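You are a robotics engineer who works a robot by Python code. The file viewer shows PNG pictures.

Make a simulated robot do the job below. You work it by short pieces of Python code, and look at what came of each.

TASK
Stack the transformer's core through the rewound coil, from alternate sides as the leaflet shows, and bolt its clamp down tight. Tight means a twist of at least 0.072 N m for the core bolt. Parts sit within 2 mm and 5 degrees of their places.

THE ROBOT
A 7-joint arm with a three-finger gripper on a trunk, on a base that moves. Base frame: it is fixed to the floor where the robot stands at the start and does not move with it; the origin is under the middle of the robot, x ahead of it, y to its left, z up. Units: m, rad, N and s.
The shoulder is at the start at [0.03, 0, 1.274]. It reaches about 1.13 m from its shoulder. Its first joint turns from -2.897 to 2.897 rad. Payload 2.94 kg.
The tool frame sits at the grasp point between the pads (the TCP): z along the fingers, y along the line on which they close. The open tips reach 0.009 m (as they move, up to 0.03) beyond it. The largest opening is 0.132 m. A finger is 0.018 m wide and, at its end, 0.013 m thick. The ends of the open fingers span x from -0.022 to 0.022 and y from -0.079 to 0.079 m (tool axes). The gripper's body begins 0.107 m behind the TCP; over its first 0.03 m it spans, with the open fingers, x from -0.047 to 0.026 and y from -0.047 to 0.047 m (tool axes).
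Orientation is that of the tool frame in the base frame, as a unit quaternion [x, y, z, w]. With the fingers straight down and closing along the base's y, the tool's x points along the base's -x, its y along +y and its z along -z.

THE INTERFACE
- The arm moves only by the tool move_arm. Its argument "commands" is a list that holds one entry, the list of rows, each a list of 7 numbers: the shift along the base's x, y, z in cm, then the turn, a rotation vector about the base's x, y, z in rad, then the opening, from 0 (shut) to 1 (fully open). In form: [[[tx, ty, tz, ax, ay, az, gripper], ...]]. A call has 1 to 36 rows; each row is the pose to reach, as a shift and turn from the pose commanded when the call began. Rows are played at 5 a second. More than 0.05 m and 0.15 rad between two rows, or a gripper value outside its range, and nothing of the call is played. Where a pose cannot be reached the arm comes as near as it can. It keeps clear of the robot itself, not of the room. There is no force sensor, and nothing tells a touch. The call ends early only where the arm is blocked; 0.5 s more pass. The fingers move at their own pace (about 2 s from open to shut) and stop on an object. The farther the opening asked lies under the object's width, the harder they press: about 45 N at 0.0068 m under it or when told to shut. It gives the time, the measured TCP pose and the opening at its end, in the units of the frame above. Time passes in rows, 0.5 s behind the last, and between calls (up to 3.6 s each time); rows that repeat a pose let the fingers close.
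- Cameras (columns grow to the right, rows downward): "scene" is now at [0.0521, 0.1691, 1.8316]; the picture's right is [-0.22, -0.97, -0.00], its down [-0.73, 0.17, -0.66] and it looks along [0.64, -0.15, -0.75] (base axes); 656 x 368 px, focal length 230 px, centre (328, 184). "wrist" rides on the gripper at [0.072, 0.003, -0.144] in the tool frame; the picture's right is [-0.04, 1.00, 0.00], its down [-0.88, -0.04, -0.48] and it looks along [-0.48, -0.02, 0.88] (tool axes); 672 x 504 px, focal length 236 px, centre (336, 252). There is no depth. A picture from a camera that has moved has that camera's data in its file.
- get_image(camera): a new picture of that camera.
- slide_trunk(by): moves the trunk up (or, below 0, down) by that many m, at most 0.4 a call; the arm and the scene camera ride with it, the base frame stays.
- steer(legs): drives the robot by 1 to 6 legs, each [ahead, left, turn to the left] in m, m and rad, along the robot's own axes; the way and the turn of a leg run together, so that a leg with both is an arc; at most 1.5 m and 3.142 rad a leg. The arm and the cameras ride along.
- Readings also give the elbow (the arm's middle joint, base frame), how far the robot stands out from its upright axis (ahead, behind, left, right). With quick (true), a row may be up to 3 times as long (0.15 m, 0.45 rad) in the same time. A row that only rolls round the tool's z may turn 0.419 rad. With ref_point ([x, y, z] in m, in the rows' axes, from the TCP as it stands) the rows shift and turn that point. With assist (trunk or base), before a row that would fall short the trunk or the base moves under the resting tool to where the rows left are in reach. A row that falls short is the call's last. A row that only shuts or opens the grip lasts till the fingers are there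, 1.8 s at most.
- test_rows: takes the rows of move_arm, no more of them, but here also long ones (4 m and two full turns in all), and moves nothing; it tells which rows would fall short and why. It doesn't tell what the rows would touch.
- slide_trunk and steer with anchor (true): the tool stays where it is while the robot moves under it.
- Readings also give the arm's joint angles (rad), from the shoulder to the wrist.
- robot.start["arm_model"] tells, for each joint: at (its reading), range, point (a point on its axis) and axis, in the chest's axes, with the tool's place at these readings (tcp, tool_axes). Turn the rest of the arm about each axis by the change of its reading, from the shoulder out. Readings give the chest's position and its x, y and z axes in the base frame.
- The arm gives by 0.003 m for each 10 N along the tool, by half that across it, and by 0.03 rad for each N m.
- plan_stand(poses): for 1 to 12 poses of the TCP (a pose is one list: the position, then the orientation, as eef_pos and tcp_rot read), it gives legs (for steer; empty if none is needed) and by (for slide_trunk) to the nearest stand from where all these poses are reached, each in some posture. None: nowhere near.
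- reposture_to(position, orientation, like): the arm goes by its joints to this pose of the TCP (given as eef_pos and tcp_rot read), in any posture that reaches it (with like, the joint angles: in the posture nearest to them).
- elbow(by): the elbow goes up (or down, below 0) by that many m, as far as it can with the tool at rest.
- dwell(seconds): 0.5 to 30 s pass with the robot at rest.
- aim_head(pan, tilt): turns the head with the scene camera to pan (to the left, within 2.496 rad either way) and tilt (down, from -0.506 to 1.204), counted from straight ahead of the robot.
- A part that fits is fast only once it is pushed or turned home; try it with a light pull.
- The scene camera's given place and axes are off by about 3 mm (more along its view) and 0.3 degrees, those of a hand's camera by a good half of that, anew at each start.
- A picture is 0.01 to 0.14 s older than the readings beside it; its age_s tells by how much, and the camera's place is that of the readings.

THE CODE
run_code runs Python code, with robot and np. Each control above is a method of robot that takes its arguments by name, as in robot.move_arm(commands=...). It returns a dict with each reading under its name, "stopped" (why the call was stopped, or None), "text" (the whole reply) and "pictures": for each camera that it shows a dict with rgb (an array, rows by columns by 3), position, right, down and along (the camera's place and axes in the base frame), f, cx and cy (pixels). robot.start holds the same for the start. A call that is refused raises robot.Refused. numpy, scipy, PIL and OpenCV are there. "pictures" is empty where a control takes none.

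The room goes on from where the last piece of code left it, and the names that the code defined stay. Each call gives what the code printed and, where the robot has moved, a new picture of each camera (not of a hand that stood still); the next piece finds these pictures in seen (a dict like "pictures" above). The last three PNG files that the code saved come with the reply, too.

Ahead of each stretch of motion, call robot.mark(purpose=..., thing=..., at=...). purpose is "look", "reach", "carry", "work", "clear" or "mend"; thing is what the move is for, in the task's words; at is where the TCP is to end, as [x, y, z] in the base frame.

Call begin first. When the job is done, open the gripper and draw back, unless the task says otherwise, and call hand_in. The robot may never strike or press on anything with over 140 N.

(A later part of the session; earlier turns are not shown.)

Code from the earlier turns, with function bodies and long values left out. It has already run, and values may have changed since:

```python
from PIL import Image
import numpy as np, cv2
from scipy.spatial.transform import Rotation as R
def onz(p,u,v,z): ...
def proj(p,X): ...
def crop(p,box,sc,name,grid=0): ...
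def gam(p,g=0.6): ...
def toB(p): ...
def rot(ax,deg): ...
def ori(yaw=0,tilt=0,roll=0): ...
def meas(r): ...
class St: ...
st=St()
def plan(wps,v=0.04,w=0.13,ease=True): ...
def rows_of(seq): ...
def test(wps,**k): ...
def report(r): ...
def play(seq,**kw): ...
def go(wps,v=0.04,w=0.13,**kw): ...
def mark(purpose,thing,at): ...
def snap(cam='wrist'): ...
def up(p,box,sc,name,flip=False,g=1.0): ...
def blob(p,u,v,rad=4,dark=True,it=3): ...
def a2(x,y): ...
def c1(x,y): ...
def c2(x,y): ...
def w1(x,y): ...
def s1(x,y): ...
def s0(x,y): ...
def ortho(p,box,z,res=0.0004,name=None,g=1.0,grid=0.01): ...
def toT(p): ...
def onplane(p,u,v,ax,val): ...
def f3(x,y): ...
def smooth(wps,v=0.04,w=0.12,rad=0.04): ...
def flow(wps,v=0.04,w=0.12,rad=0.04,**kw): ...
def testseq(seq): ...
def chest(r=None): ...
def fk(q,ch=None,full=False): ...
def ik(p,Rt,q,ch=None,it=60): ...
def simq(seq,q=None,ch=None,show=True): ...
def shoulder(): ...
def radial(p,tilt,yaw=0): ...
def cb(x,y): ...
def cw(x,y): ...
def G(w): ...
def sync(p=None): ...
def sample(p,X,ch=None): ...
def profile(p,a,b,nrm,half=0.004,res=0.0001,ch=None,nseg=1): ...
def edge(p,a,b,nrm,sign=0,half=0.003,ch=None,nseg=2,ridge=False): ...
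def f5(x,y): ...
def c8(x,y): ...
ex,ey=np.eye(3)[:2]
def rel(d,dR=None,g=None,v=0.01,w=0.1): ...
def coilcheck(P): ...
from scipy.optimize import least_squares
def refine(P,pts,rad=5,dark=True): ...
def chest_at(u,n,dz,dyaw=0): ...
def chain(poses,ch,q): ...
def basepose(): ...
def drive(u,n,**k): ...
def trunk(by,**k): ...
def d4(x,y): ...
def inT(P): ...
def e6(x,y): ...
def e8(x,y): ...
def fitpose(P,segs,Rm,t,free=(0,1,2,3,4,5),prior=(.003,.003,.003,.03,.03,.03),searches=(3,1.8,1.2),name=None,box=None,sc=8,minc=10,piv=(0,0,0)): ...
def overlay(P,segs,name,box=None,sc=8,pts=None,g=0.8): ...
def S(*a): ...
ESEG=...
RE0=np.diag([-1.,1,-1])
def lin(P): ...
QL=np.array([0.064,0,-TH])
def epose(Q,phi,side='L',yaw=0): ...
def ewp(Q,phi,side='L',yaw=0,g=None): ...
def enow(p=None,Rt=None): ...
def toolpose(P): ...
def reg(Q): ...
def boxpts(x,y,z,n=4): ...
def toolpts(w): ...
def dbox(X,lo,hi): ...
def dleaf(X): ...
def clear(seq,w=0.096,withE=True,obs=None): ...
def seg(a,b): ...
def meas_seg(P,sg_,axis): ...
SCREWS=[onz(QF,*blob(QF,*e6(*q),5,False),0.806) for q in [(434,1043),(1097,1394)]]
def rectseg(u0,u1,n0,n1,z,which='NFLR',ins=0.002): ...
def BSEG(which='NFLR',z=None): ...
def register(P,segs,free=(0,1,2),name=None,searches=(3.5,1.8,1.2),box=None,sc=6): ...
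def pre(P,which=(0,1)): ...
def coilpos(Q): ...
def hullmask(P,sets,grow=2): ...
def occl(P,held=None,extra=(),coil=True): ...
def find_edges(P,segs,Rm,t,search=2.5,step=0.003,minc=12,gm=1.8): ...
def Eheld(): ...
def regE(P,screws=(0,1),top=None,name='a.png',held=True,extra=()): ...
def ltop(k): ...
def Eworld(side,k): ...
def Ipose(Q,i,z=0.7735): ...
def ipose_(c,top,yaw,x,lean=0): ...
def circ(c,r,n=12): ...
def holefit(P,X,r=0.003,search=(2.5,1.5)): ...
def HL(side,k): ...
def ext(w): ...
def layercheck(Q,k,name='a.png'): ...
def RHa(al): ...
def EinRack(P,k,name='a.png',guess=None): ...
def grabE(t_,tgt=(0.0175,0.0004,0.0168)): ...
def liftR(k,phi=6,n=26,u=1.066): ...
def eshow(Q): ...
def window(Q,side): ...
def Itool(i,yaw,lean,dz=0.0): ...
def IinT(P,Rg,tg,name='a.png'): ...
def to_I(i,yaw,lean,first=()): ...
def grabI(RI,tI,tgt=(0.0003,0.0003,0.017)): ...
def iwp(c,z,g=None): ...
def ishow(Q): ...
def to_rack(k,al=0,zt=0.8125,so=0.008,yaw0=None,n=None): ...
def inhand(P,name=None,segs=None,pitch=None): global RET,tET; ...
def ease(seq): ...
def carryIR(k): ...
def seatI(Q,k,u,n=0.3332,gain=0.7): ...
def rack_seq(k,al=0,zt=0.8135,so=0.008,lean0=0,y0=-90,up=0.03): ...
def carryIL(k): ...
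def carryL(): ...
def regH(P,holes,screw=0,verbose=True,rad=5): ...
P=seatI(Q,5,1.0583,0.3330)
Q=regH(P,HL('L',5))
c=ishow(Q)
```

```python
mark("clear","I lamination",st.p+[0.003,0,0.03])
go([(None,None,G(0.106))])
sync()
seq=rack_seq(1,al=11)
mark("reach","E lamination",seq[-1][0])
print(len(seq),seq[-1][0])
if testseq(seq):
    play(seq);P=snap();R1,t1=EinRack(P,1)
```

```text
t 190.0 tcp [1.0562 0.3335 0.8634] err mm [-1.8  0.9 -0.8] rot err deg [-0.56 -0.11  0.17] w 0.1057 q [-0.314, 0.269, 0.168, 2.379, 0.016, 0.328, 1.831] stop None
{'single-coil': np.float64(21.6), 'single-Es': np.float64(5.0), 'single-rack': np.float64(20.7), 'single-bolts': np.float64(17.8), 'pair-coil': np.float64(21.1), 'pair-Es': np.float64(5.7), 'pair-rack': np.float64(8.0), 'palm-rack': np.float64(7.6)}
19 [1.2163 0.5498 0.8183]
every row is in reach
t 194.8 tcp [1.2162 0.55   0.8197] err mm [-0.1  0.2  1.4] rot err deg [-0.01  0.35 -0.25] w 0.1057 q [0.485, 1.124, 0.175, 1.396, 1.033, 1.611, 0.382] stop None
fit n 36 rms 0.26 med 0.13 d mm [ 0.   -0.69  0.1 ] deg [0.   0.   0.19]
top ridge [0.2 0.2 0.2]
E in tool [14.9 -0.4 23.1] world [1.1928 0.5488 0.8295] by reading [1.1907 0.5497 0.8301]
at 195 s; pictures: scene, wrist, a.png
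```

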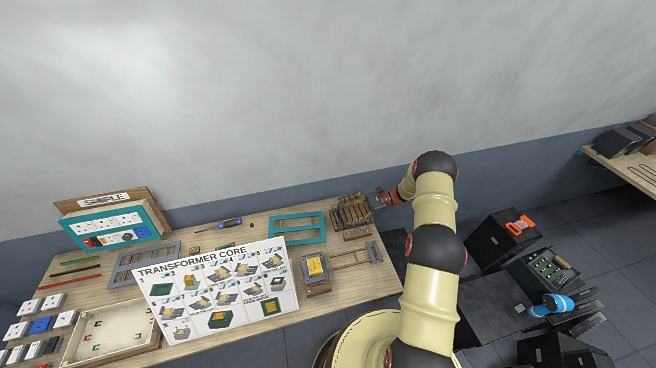

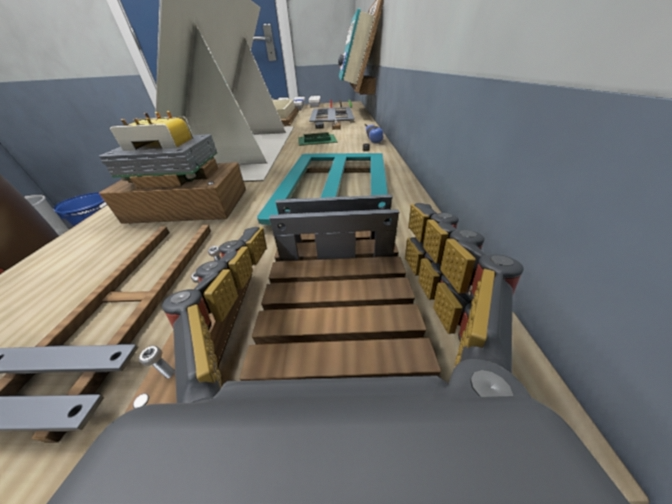

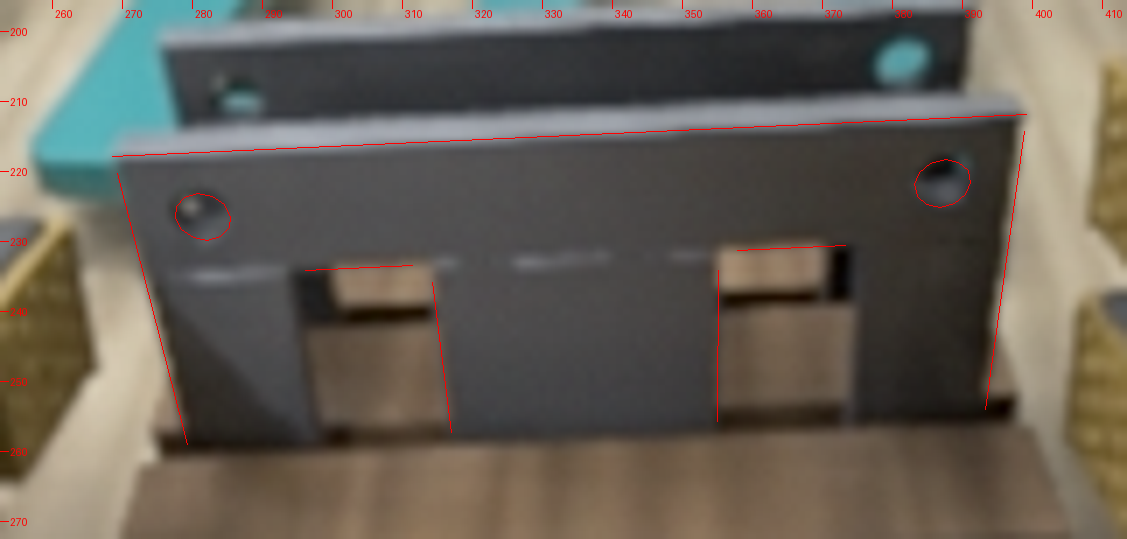

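```python
PW=P
crop(P,(90,100,260,230),7,'b.png',10)
def orthoU(P,u,box,res,name,g=1.0):
    n0,z0,n1,z1=box
    ns=np.arange(n0,n1,res);zs=np.arange(z1,z0,-res)
    N,Z=np.meshgrid(ns,zs);X=np.stack([np.full_like(N,u),N,Z],-1)
    uv=proj(P,X).astype(np.float32);a=cv2.remap(P['rgb'],uv[...,0],uv[...,1],cv2.INTER_CUBIC)
    a=np.clip((a/255.)**g*255,0,255).astype(np.uint8);im=Image.fromarray(a)
    from PIL import ImageDraw
    d=ImageDraw.Draw(im)
    for zz in np.arange(np.ceil(z0/.005)*.005,z1,.005):
        y=(z1-zz)/res;d.line([(0,y),(10,y)],fill=(255,0,0));d.text((12,y-5),'%d'%round(zz*1000),fill=(255,0,0))
    for n in np.arange(np.ceil(n0/.01)*.01,n1,.01):
        x=(n-n0)/res;d.line([(x,0),(x,8)],fill=(255,0,0));d.text((x+2,8),'%d'%round(n*1000),fill=(255,0,0))
    im.save(name)
orthoU(P,1.0502,(0.28,0.81,0.39,0.885),0.0001,'a.png',0.7)
print(R1)
```

```text
[[-0.9829  0.0035 -0.1842]
 [ 0.0025  1.      0.0058]
 [ 0.1842  0.0053 -0.9829]]
at 195 s; pictures: b.png, a.png
```

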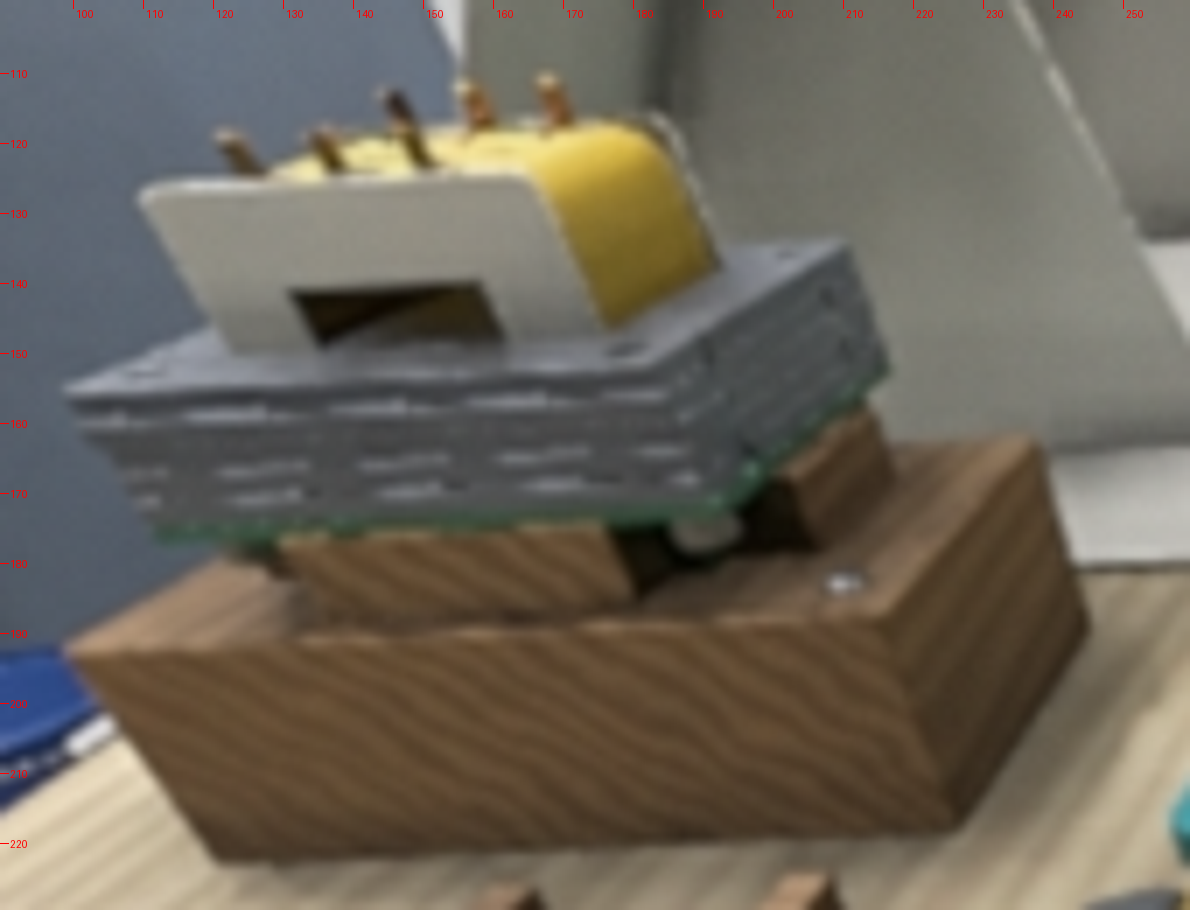

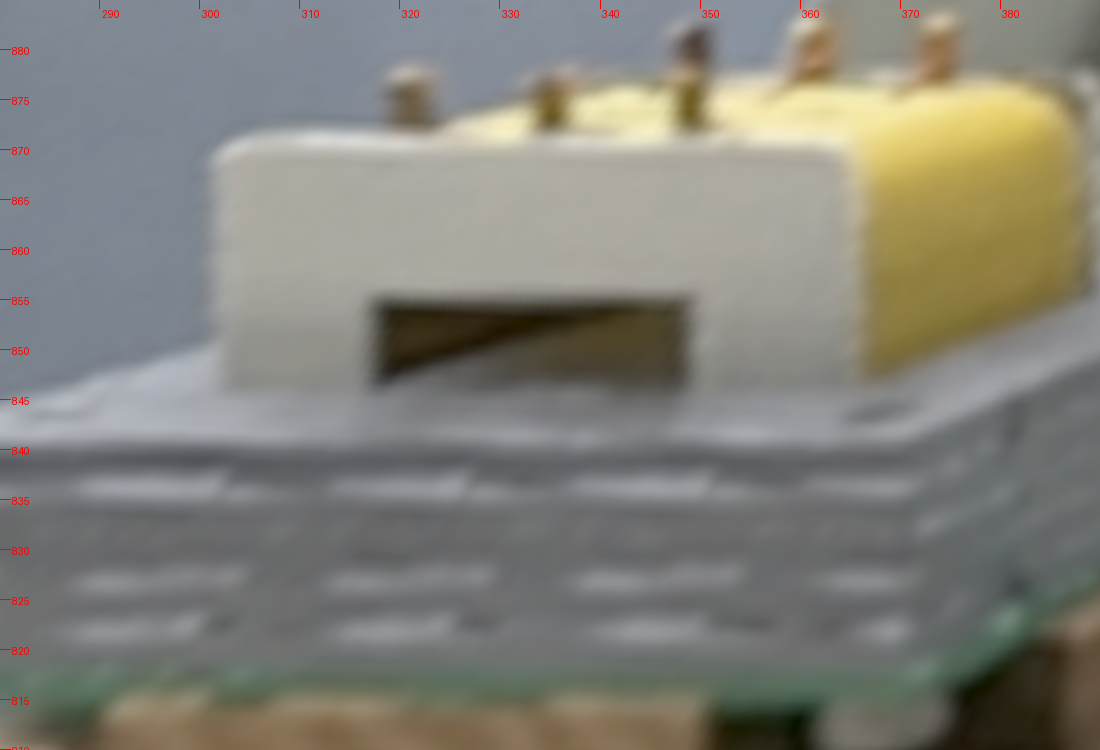

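```python
P=grabE(t1,(0.0168,0.0004,0.0138))
R1,t1=EinRack(P,1,guess=(0.0168,0.0004,0.0138));print(R1)
```

```text
t 195.8 tcp [1.2076 0.5507 0.8151] err mm [0.  1.7 0.4] rot err deg [-0.09  0.4  -0.52] w 0.1028 q [0.475, 1.124, 0.182, 1.403, 1.042, 1.602, 0.374] stop None
t 196.9 tcp [1.2073 0.5509 0.8155] err mm [-0.2  1.9  0.8] rot err deg [ 0.05  0.78 -0.43] w 0.0957 q [0.475, 1.124, 0.182, 1.401, 1.044, 1.604, 0.372] stop None
fit n 32 rms 0.49 med 0.41 d mm [0.   0.12 0.03] deg [0.   0.   0.09]
top ridge [-0.1 -0.3 -0.3]
E in tool [17.1  0.5 13.7] world [1.1922 0.5498 0.8307] by reading [1.1908 0.5515 0.8299]
[[-0.984   0.0029 -0.1781]
 [ 0.0016  1.      0.0076]
 [ 0.1781  0.0072 -0.984 ]]
at 197 s; pictures: scene, wrist, a.png
```

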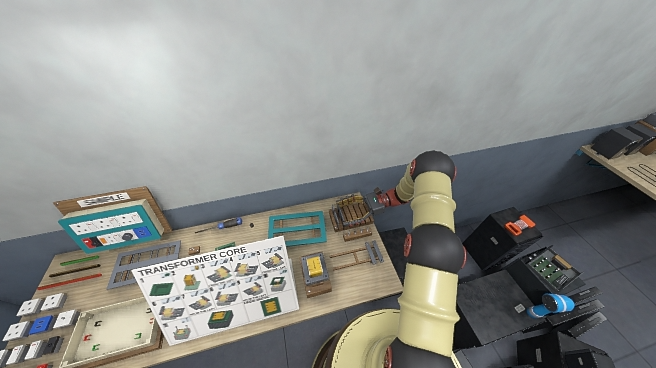

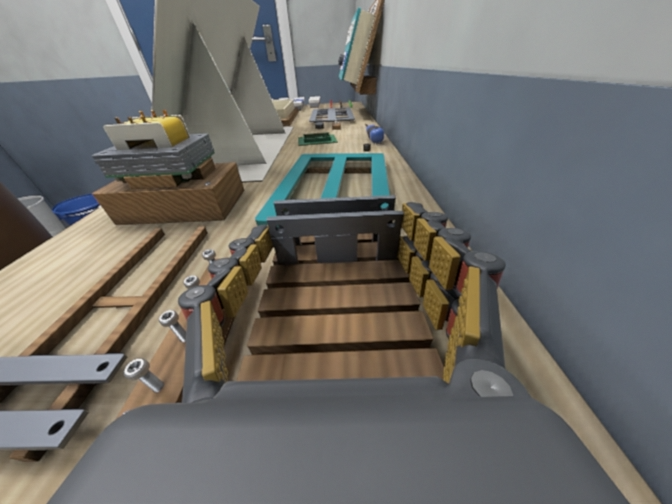

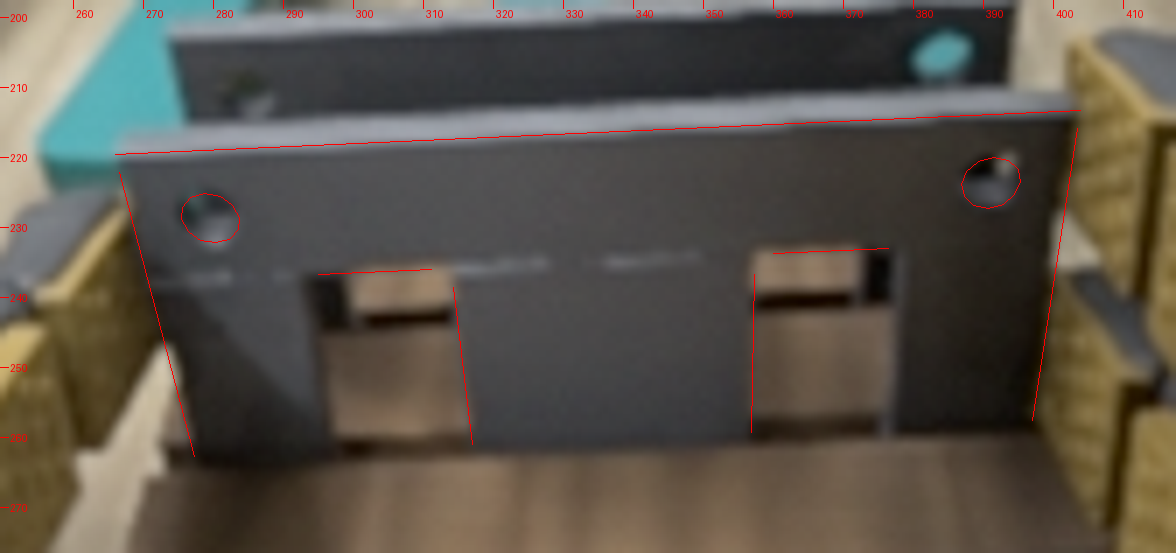

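```python
RET,tET=R1.copy(),t1.copy()
print(QL,ESEG)
seq=ease(liftR(6,6,u=1.064))
clear(seq[3:],obs={'Es':((1.163,.501,.76),(1.168,.598,.8295)),'stack':((.985,.285,.8),(1.067,.382,ltop(5)))})
testseq(seq);print(len(seq))
simq(seq)
```

```text
[ 0.064   0.     -0.0045] [(array([ 0.   , -0.046,  0.   ]), array([0.   , 0.046, 0.   ])), (array([ 0.002, -0.048,  0.   ]), array([ 0.062, -0.048,  0.   ])), (array([0.002, 0.048, 0.   ]), array([0.062, 0.048, 0.   ])), (array([ 0.018, -0.016,  0.   ]), array([ 0.062, -0.016,  0.   ])), (array([0.018, 0.016, 0.   ]), array([0.062, 0.016, 0.   ])), (array([ 0.0155, -0.03  ,  0.    ]), array([ 0.0155, -0.018 ,  0.    ])), (array([0.0155, 0.018 , 0.    ]), array([0.0155, 0.03  , 0.    ])), (array([ 0.064, -0.046,  0.   ]), array([ 0.064, -0.034,  0.   ])), (array([0.064, 0.034, 0.   ]), array([0.064, 0.046, 0.   ])), (array([ 0.064, -0.014,  0.   ]), array([0.064, 0.014, 0.   ])), (array([ 0.018 , -0.032 , -0.0045]), array([ 0.06  , -0.032 , -0.0045])), (array([ 0.018 ,  0.032 , -0.0045]), array([ 0.06  ,  0.032 , -0.0045]))]
{'E-Es': np.float64(21.5), 'E-stack': np.float64(10.0)}
every row is in reach
32
[1.207 0.551 0.83 ] [0.47 1.11 0.18 1.4  1.05 1.62 0.39] 
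[1.207 0.551 0.846] [0.47 1.08 0.17 1.42 1.05 1.62 0.4 ] 
[1.207 0.546 0.868] [0.48 1.03 0.17 1.47 1.04 1.63 0.4 ] 
[1.207 0.541 0.89 ] [0.48 0.99 0.17 1.5  1.04 1.63 0.41] 
[1.205 0.529 0.897] [0.48 0.92 0.19 1.56 1.02 1.58 0.29] 
[1.203 0.518 0.904] [0.48 0.86 0.2  1.61 1.   1.54 0.16] 
[1.2   0.506 0.91 ] [0.48 0.8  0.22 1.65 0.98 1.49 0.04] 
[1.198 0.495 0.915] [ 0.48  0.75  0.23  1.7   0.96  1.44 -0.08] 
[1.195 0.483 0.92 ] [ 0.48  0.69  0.24  1.75  0.94  1.39 -0.2 ] 
[1.192 0.472 0.925] [ 0.48  0.64  0.25  1.79  0.92  1.35 -0.31] 
[1.189 0.461 0.929] [ 0.47  0.58  0.26  1.83  0.91  1.3  -0.42] 
[1.187 0.45  0.933] [ 0.46  0.53  0.27  1.87  0.89  1.25 -0.53] 
[1.184 0.439 0.936] [ 0.46  0.48  0.28  1.91  0.87  1.21 -0.64] 
[1.181 0.429 0.938] [ 0.44  0.43  0.29  1.95  0.85  1.16 -0.74] 
[1.177 0.419 0.94 ] [ 0.43  0.38  0.3   1.98  0.83  1.11 -0.85] 
[1.174 0.409 0.942] [ 0.42  0.33  0.31  2.02  0.82  1.07 -0.94] 
[1.17  0.4   0.942] [ 0.4   0.29  0.32  2.05  0.8   1.02 -1.04] 
[1.167 0.391 0.942] [ 0.38  0.24  0.33  2.08  0.78  0.97 -1.13] 
[1.163 0.383 0.942] [ 0.36  0.2   0.33  2.11  0.76  0.92 -1.22] 
[1.159 0.375 0.94 ] [ 0.33  0.16  0.34  2.13  0.73  0.88 -1.3 ] 
[1.155 0.368 0.938] [ 0.3   0.13  0.35  2.16  0.71  0.83 -1.38] 
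[1.151 0.361 0.935] [ 0.27  0.1   0.36  2.18  0.68  0.78 -1.46] 
[1.147 0.355 0.932] [ 0.23  0.07  0.37  2.2   0.65  0.73 -1.52] 
[1.142 0.35  0.927] [ 0.19  0.05  0.38  2.22  0.61  0.68 -1.58] 
[1.137 0.345 0.922] [ 0.14  0.03  0.39  2.23  0.57  0.63 -1.63] 
[1.133 0.341 0.916] [ 0.1   0.02  0.4   2.25  0.52  0.58 -1.67] 
[1.128 0.338 0.909] [ 0.05  0.02  0.4   2.26  0.46  0.53 -1.69] 
[1.122 0.336 0.901] [-0.01  0.02  0.41  2.26  0.39  0.48 -1.7 ] 
[1.117 0.335 0.892] [-0.06  0.04  0.42  2.27  0.3   0.44 -1.69] 
[1.113 0.334 0.886] [-0.09  0.05  0.42  2.27  0.23  0.42 -1.68] 
[1.112 0.334 0.883] [-0.11  0.06  0.42  2.27  0.2   0.41 -1.67] 
[1.111 0.334 0.882] [-0.11  0.06  0.42  2.27  0.19  0.4  -1.66]
at 197 s; pictures: scene, wrist
```

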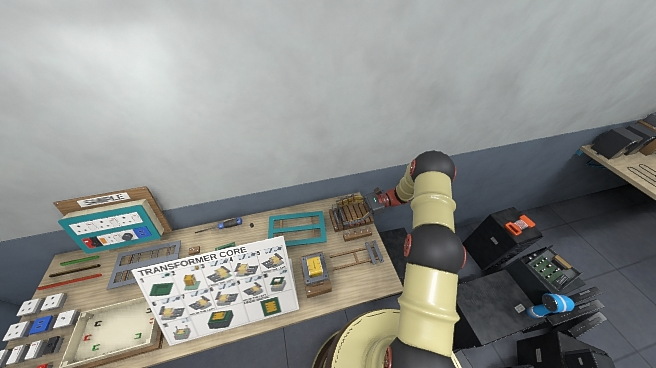

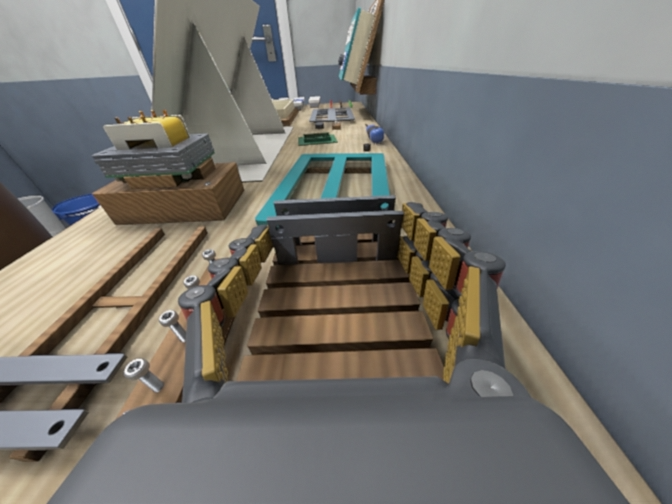

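```python
mark("carry","E lamination",ewp((1.002,0.3332,ltop(5)+0.001),1,'R')[0])
play(seq)
P=snap()
pitch=np.degrees(np.arcsin(RET[2,0]));print(pitch, RE0)
for X in SCREWS: print(proj(P,np.array(X)))
eshow(P)
crop(P,(200,120,480,360),4,'b.png',10)
```

```text
t 204.3 tcp [1.1121 0.3337 0.8807] err mm [ 0.9 -0.5 -1.2] rot err deg [-0.26  0.56  0.04] w 0.0957 q [-0.103, 0.021, 0.492, 2.231, 0.216, 0.408, -1.698] stop None
10.259354305827763 [[-1.  0.  0.]
 [ 0.  1.  0.]
 [ 0.  0. -1.]]
[389.4349 294.084 ]
[278.662  252.9121]
tip [1.0633 0.3314 0.8569] back [1.1266 0.3314 0.8674] phi 5.42 yaw -0.05 roll -0.19
at 204 s; pictures: scene, wrist, b.png
```

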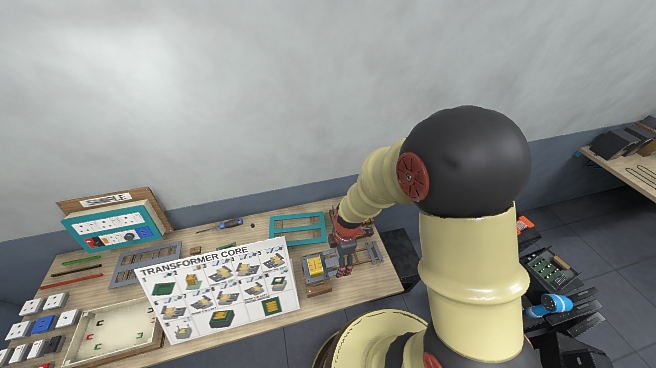

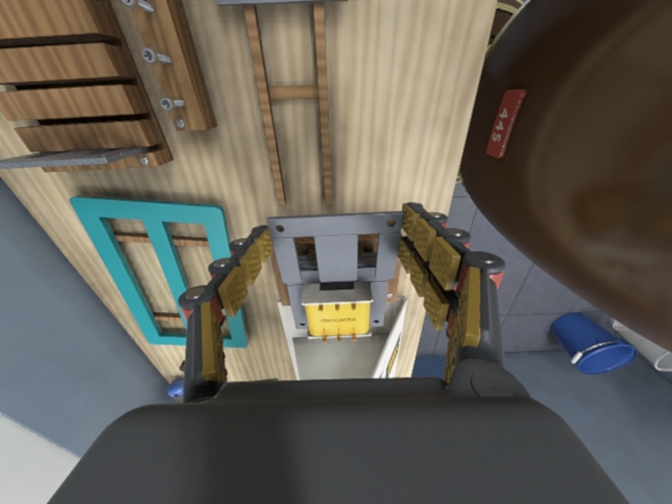

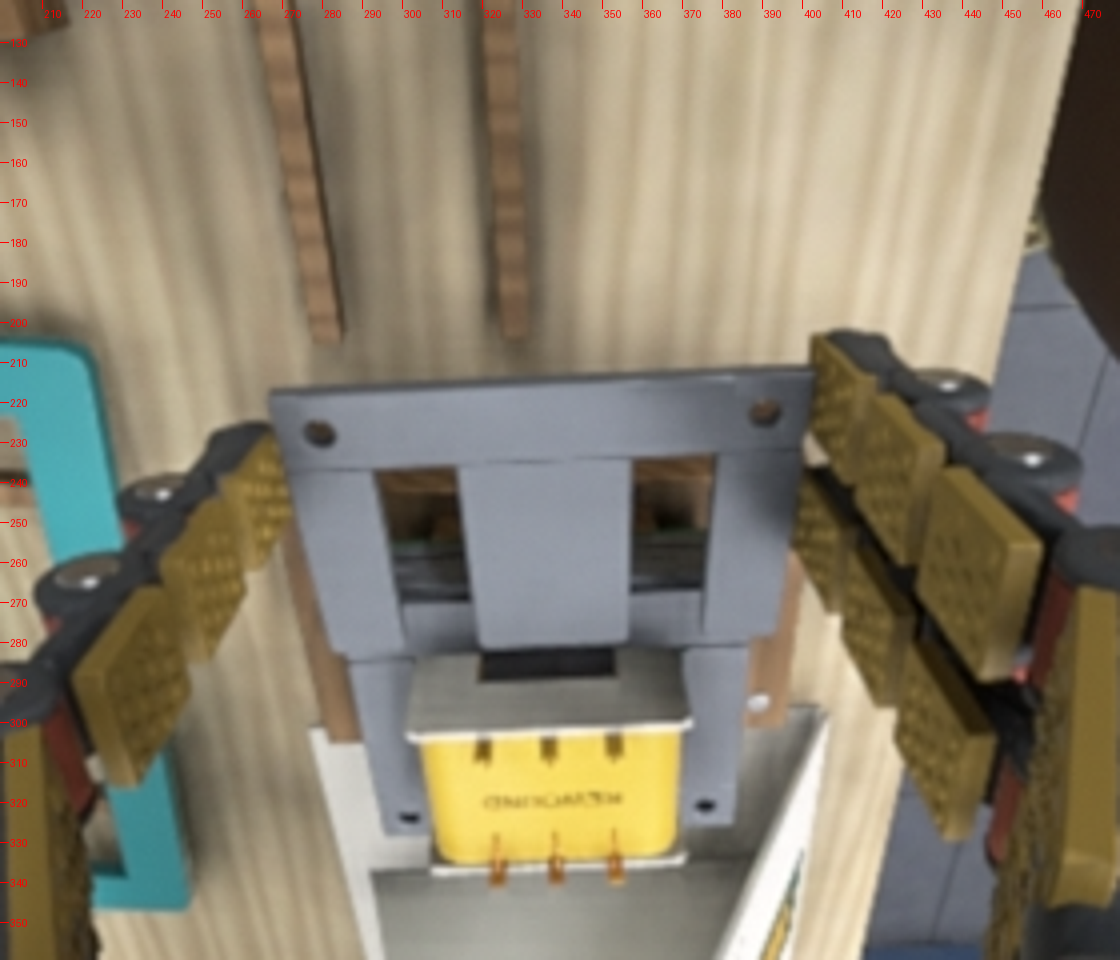

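```python
print(RE0@R.from_rotvec([0,np.radians(10.26),0]).as_matrix())
Ra,ta=fitpose(inT(P),ESEG[1:10],RET,tET,free=(0,1,2,4,5),searches=(1.8,1.2),name='a.png',minc=6)
print(Ra,ta*1000,np.degrees(np.arcsin(Ra[2,0])))
Rb,tb=fitpose(inT(P),ESEG[1:10],RET,tET,free=(0,1,2,5),searches=(1.8,1.2),minc=6);print(tb*1000,(Rb@[0.064,0,0]+tb)*1000,(Ra@[0.064,0,0]+ta)*1000)
Q=regH(P,HL('L',5),rad=4);eshow(Q);window(Q,'R')
# flange top edge and stack edges
for sg in (-1,1):
    print(sg,edge(Q,[0.992,.3332+sg*.048,ltop(5)],[1.04,.3332+sg*.048,ltop(5)],ey,sg,half=.003,nseg=3)*1000)
print(edge(Q,[1.0502,.306,ltop(5)],[1.0502,.315,ltop(5)],ex,1,half=.003,nseg=1)*1000)
```

```text
[[-0.984   0.     -0.1781]
 [ 0.      1.      0.    ]
 [ 0.1781  0.     -0.984 ]]
fit n 84 rms 0.27 med 0.12 d mm [ 0.55 -0.13 -1.  ] deg [ 0.   -0.18  0.01]
[[-0.9846  0.0031 -0.175 ]
 [ 0.0017  1.      0.0076]
 [ 0.175   0.0072 -0.9845]] [16.7237  0.3756 14.7952] 10.07892738828854
fit n 84 rms 0.28 med 0.11 d mm [ 0.53 -0.12 -0.86] deg [ 0.    0.   -0.01]
[16.7162  0.3889 14.65  ] [-46.2604   0.4811  26.0486] [-46.2885   0.4875  25.9955]
reg d [ 0.9 -0.3 -0.7] holes off [array([-0.98, -0.3 ]), array([-0.81, -0.28])] r [np.float64(2.3), np.float64(2.26)]
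tip [1.0643 0.3311 0.8562] back [1.1276 0.3311 0.8667] phi 5.42 yaw -0.05 roll -0.19
window n [0.3174 0.3492] mid 0.3333 top [0.8561 0.8561]
-1 [ 2.4 -0.6 -0.8]
1 [-0.3 -0.1  2. ]
[1.6]
at 204 s; pictures: a.png
```

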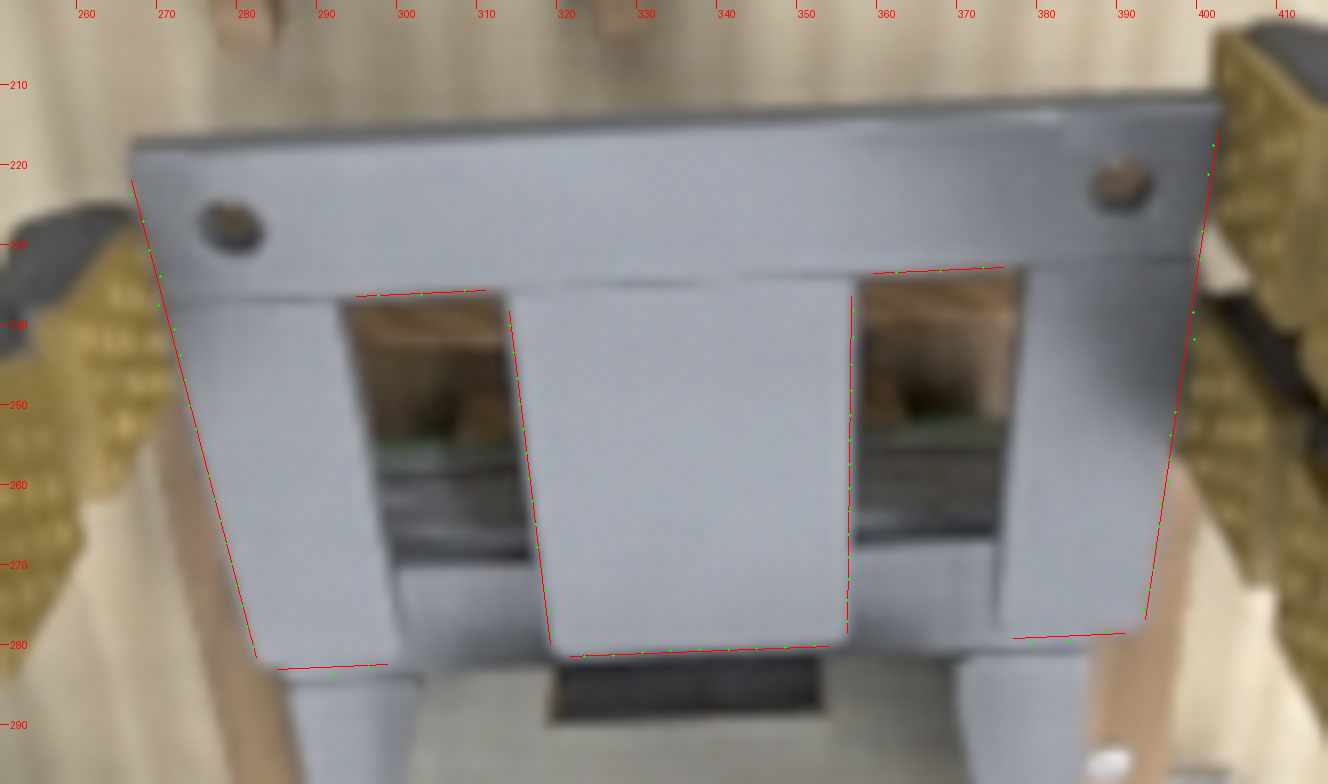

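```python
RET,tET=Rb,np.array([0.0168,0.0004,0.0144]);z=ltop(5)
reg(Q);eshow(Q)
play(plan([ewp((1.0545,0.3328,z+0.003),3,'R')],v=0.005,w=0.04))
P=snap();Q=regH(P,HL('L',5),rad=4);eshow(Q);window(Q,'R')
crop(P,(260,200,420,340),7,'b.png',10)
```

```text
tip [1.0639 0.3313 0.8555] back [1.1272 0.3312 0.8661] phi 5.42 yaw -0.06 roll -0.19
t 205.3 tcp [1.1027 0.3332 0.8721] err mm [-0.6 -0.1 -0.9] rot err deg [ 0.28 -0.14  0.07] w 0.0957 q [-0.096, 0.019, 0.529, 2.215, 0.34, 0.387, -1.822] stop None
reg d [-0.  -0.7 -1.3] holes off [array([-1.03, -0.49]), array([-1.27, -0.5 ])] r [np.float64(2.38), np.float64(2.42)]
tip [1.0534 0.3324 0.8489] back [1.117  0.3324 0.8568] phi 3.03 yaw 0.08 roll 0.39
window n [0.3175 0.3495] mid 0.3335 top [0.8566 0.8566]
at 205 s; pictures: scene, wrist, b.png
```

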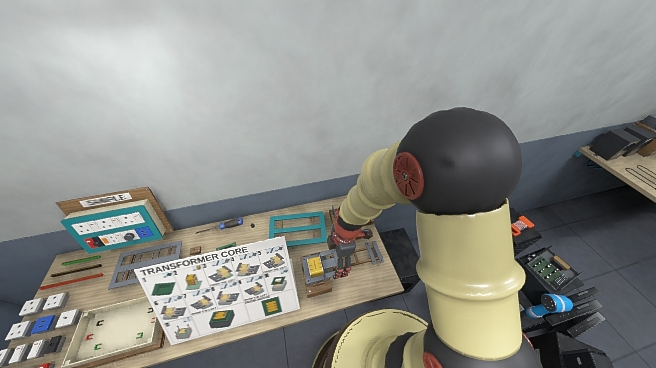

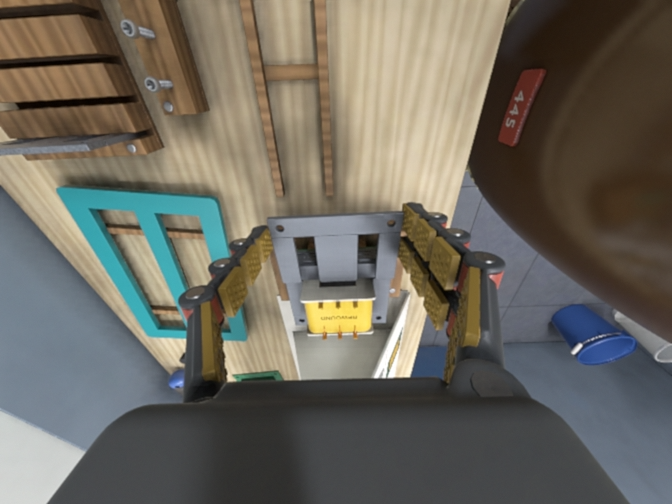

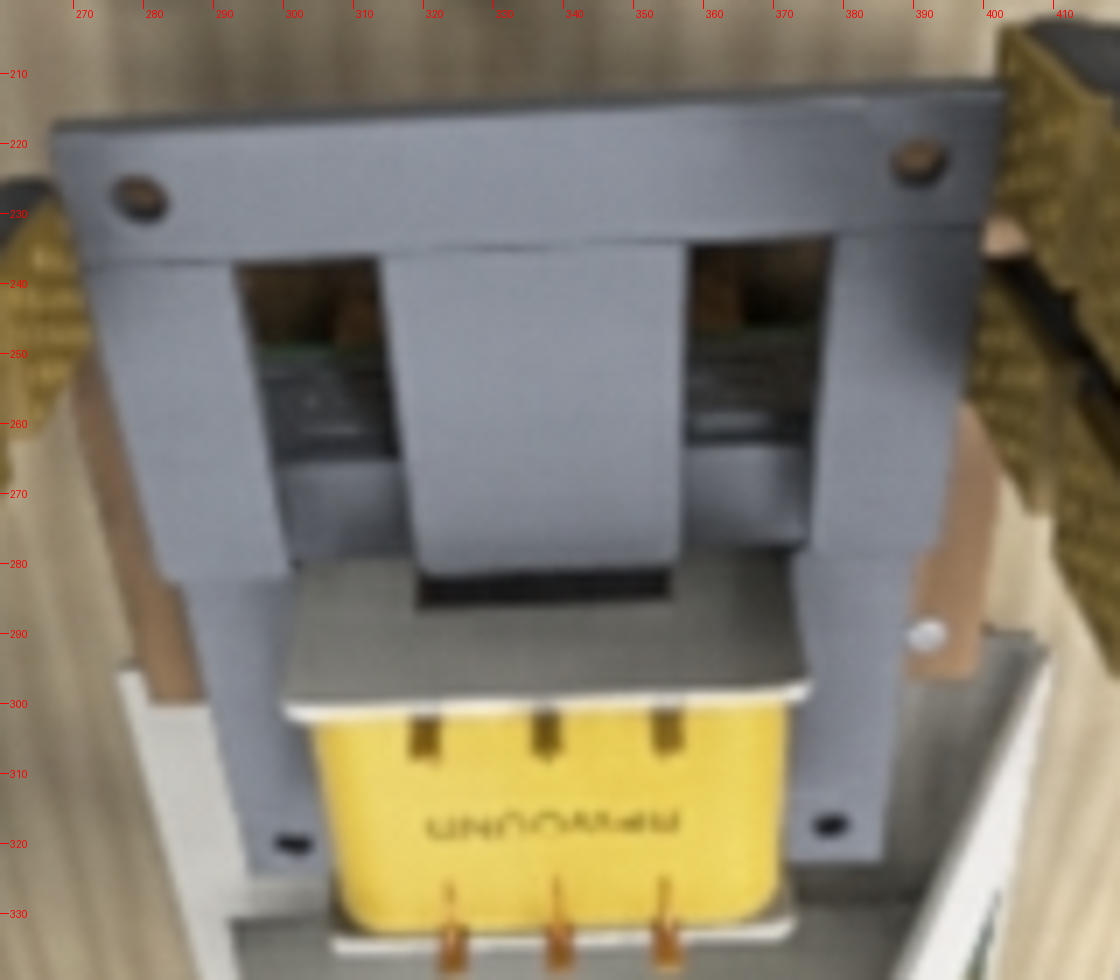

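```python
reg(Q)
play(plan([ewp((1.0522,0.3332,z+0.0028),3,'R'),ewp((1.042,0.3333,z+0.0024),2.6,'R')],v=0.004,w=0.04))
P=snap();Q=regH(P,HL('L',5),rad=4);eshow(Q);window(Q,'R')
crop(P,(260,200,420,340),7,'b.png',10)
```

```text
t 206.5 tcp [1.0919 0.3353 0.8717] err mm [ 0.9  1.4 -0.4] rot err deg [-0.25  0.03 -0.  ] w 0.0957 q [-0.122, 0.03, 0.527, 2.204, 0.351, 0.396, -1.803] stop None
reg d [-0.6 -0.6 -1. ] holes off [array([-1.19, -0.39]), array([-1.44, -0.34])] r [np.float64(2.31), np.float64(2.36)]
tip [1.0421 0.3338 0.8488] back [1.1058 0.3339 0.8563] phi 2.76 yaw 0.05 roll -0.12
window n [0.3152 0.3522] mid 0.3337 top [0.8573 0.8574]
at 207 s; pictures: scene, wrist, b.png
```

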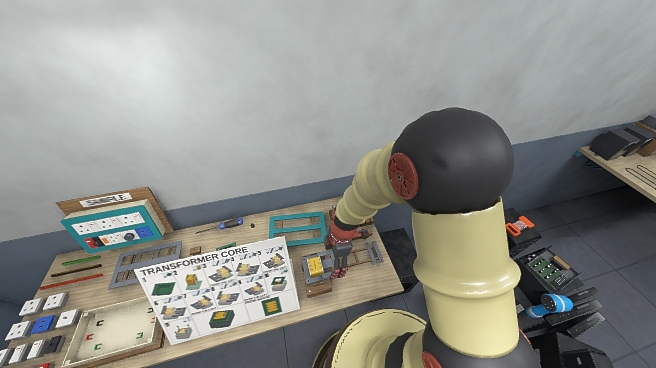

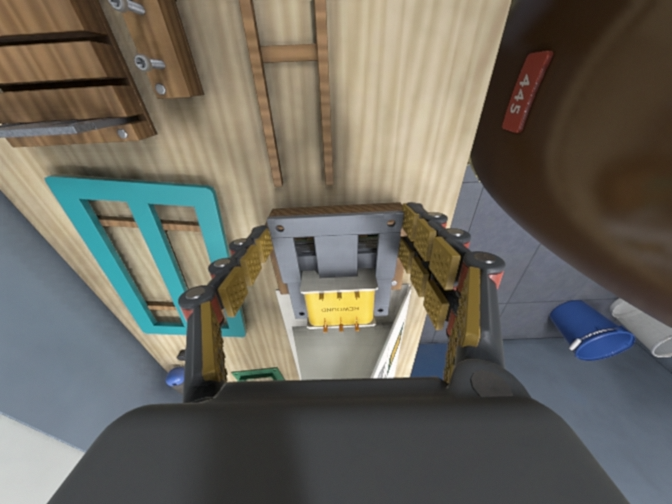

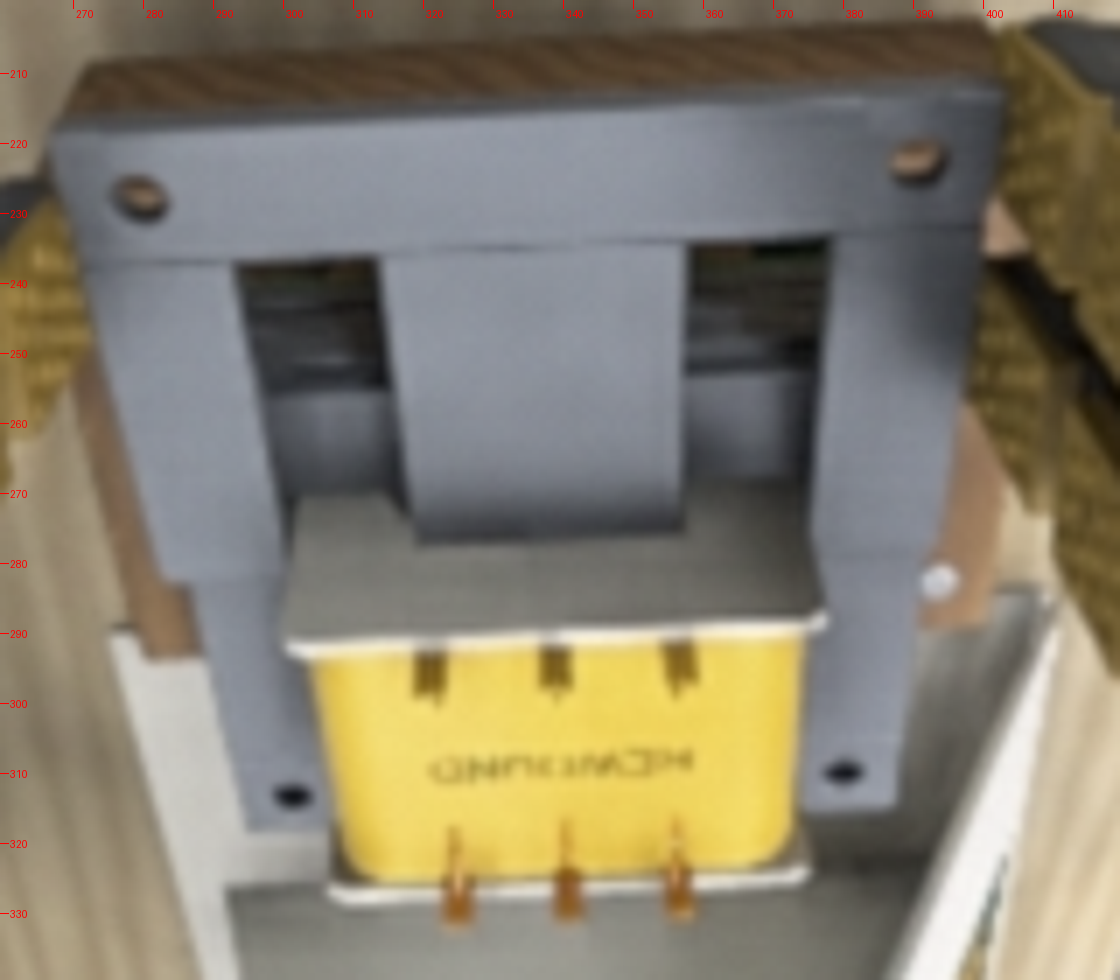

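```python
reg(Q)
play(plan([ewp((1.0045,0.3333,z+0.0016),2.6,'R')],v=0.007,w=0.04))
P=snap();Q=regH(P,HL('L',5),rad=4);eshow(Q)
Q2,d,res=refine(P,SCREWS,4,False);print(d,res);eshow(Q2)
crop(P,(250,180,430,340),6,'b.png',10)
```

```text
t 208.2 tcp [1.0553 0.3348 0.8701] err mm [ 1.8  1.  -1.2] rot err deg [-0.03  0.09 -0.02] w 0.0957 q [-0.222, 0.042, 0.527, 2.192, 0.374, 0.382, -1.728] stop None
reg d [ 1.4 -0.4 -1.3] holes off [array([ 0.11, -0.1 ]), array([ 0.22, -0.08])] r [np.float64(2.38), np.float64(2.43)]
tip [1.0069 0.3339 0.8469] back [1.0706 0.3339 0.8542] phi 2.54 yaw 0.03 roll -0.15
[-0.6865 -1.0158 -3.4017] [ 0.1345 -0.3297 -0.1138  0.279 ]
tip [1.0048 0.3333 0.8448] back [1.0686 0.3334 0.8521] phi 2.54 yaw 0.03 roll -0.15
at 208 s; pictures: scene, wrist, b.png
```

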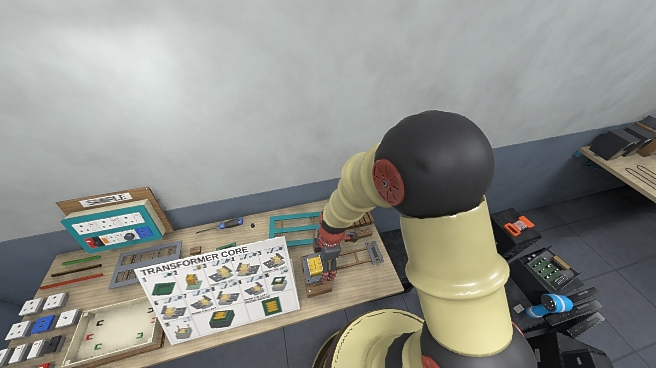

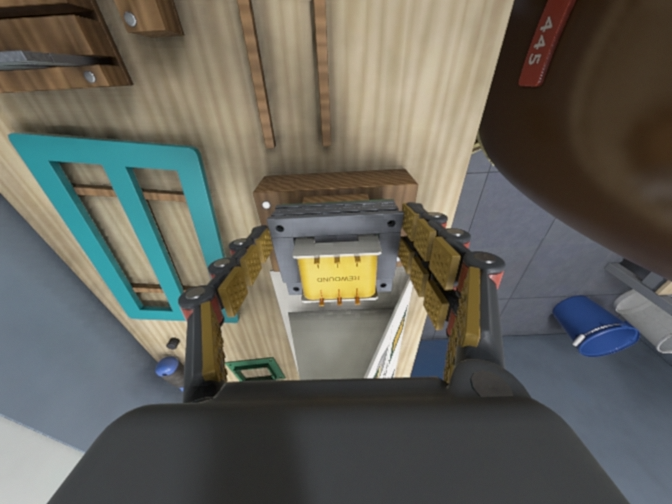

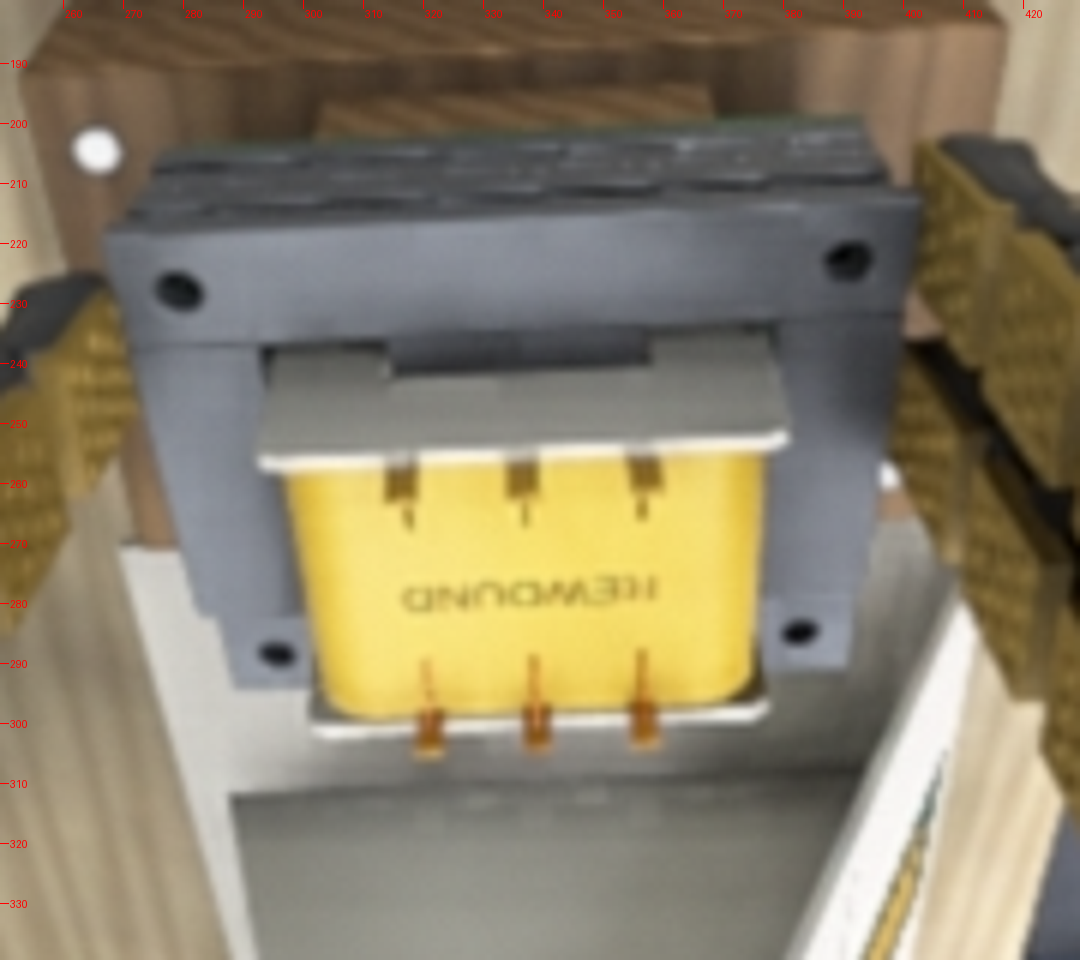

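```python
Q=regH(P,HL('L',5),screw=1,rad=6);eshow(Q)
def regJ(P,holes,offs,screw):
    """translation from one screw + two holes of known place"""
    Q=regH(P,holes,screw=screw,rad=6,verbose=False)
    uv=[blob(Q,*proj(Q,SCREWS[screw]),6,False,6)]+[proj(Q,holefit(Q,X)[0]) for X in holes]
    pts=np.array([SCREWS[screw]]+[X+np.array([*offs,0]) for X in holes])
    def f(x):
        Z=dict(P);Z['position']=P['position']+x;return (proj(Z,pts)-uv).ravel()
    s=least_squares(f,np.zeros(3),x_scale=1e-3);Q=dict(P);Q['position']=P['position']+s.x
    print('regJ',(s.x*1000).round(1),s.fun.round(2));return Q
Q=regJ(P,HL('L',5),(-0.0007,-0.0002),1);eshow(Q)
reg(Q)
play(plan([ewp((1.0024,0.3333,z+0.0012),2.0,'R'),ewp((1.0020,0.3333,z+0.0008),1.0,'R')],v=0.003,w=0.04))
P=snap();Q=regJ(P,HL('L',5),(-0.0007,-0.0002),1);eshow(Q)
crop(P,(250,180,430,340),6,'b.png',10)
```

```text
reg d [-0.  -1.5 -1.4] holes off [array([-1.24, -1.13]), array([-1.11, -1.11])] r [np.float64(2.38), np.float64(2.43)]
tip [1.0055 0.3328 0.8468] back [1.0692 0.3329 0.8541] phi 2.54 yaw 0.03 roll -0.15
regJ [-0.5 -0.8 -2.4] [ 0.43 -0.09  0.06 -0.01 -0.49  0.11]
tip [1.005  0.3336 0.8458] back [1.0687 0.3336 0.8531] phi 2.54 yaw 0.03 roll -0.15
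t 209.0 tcp [1.052  0.3361 0.8691] err mm [ 0.4  2.2 -0. ] rot err deg [0.33 0.15 0.02] w 0.0957 q [-0.209, 0.026, 0.553, 2.183, 0.449, 0.38, -1.81] stop None
regJ [ 1.  -0.2 -2.1] [ 0.41 -0.09  0.05  0.02 -0.48  0.08]
tip [1.0019 0.3337 0.8465] back [1.0658 0.3337 0.8519] phi 0.83 yaw 0.01 roll 0.27
at 209 s; pictures: scene, wrist, b.png
```

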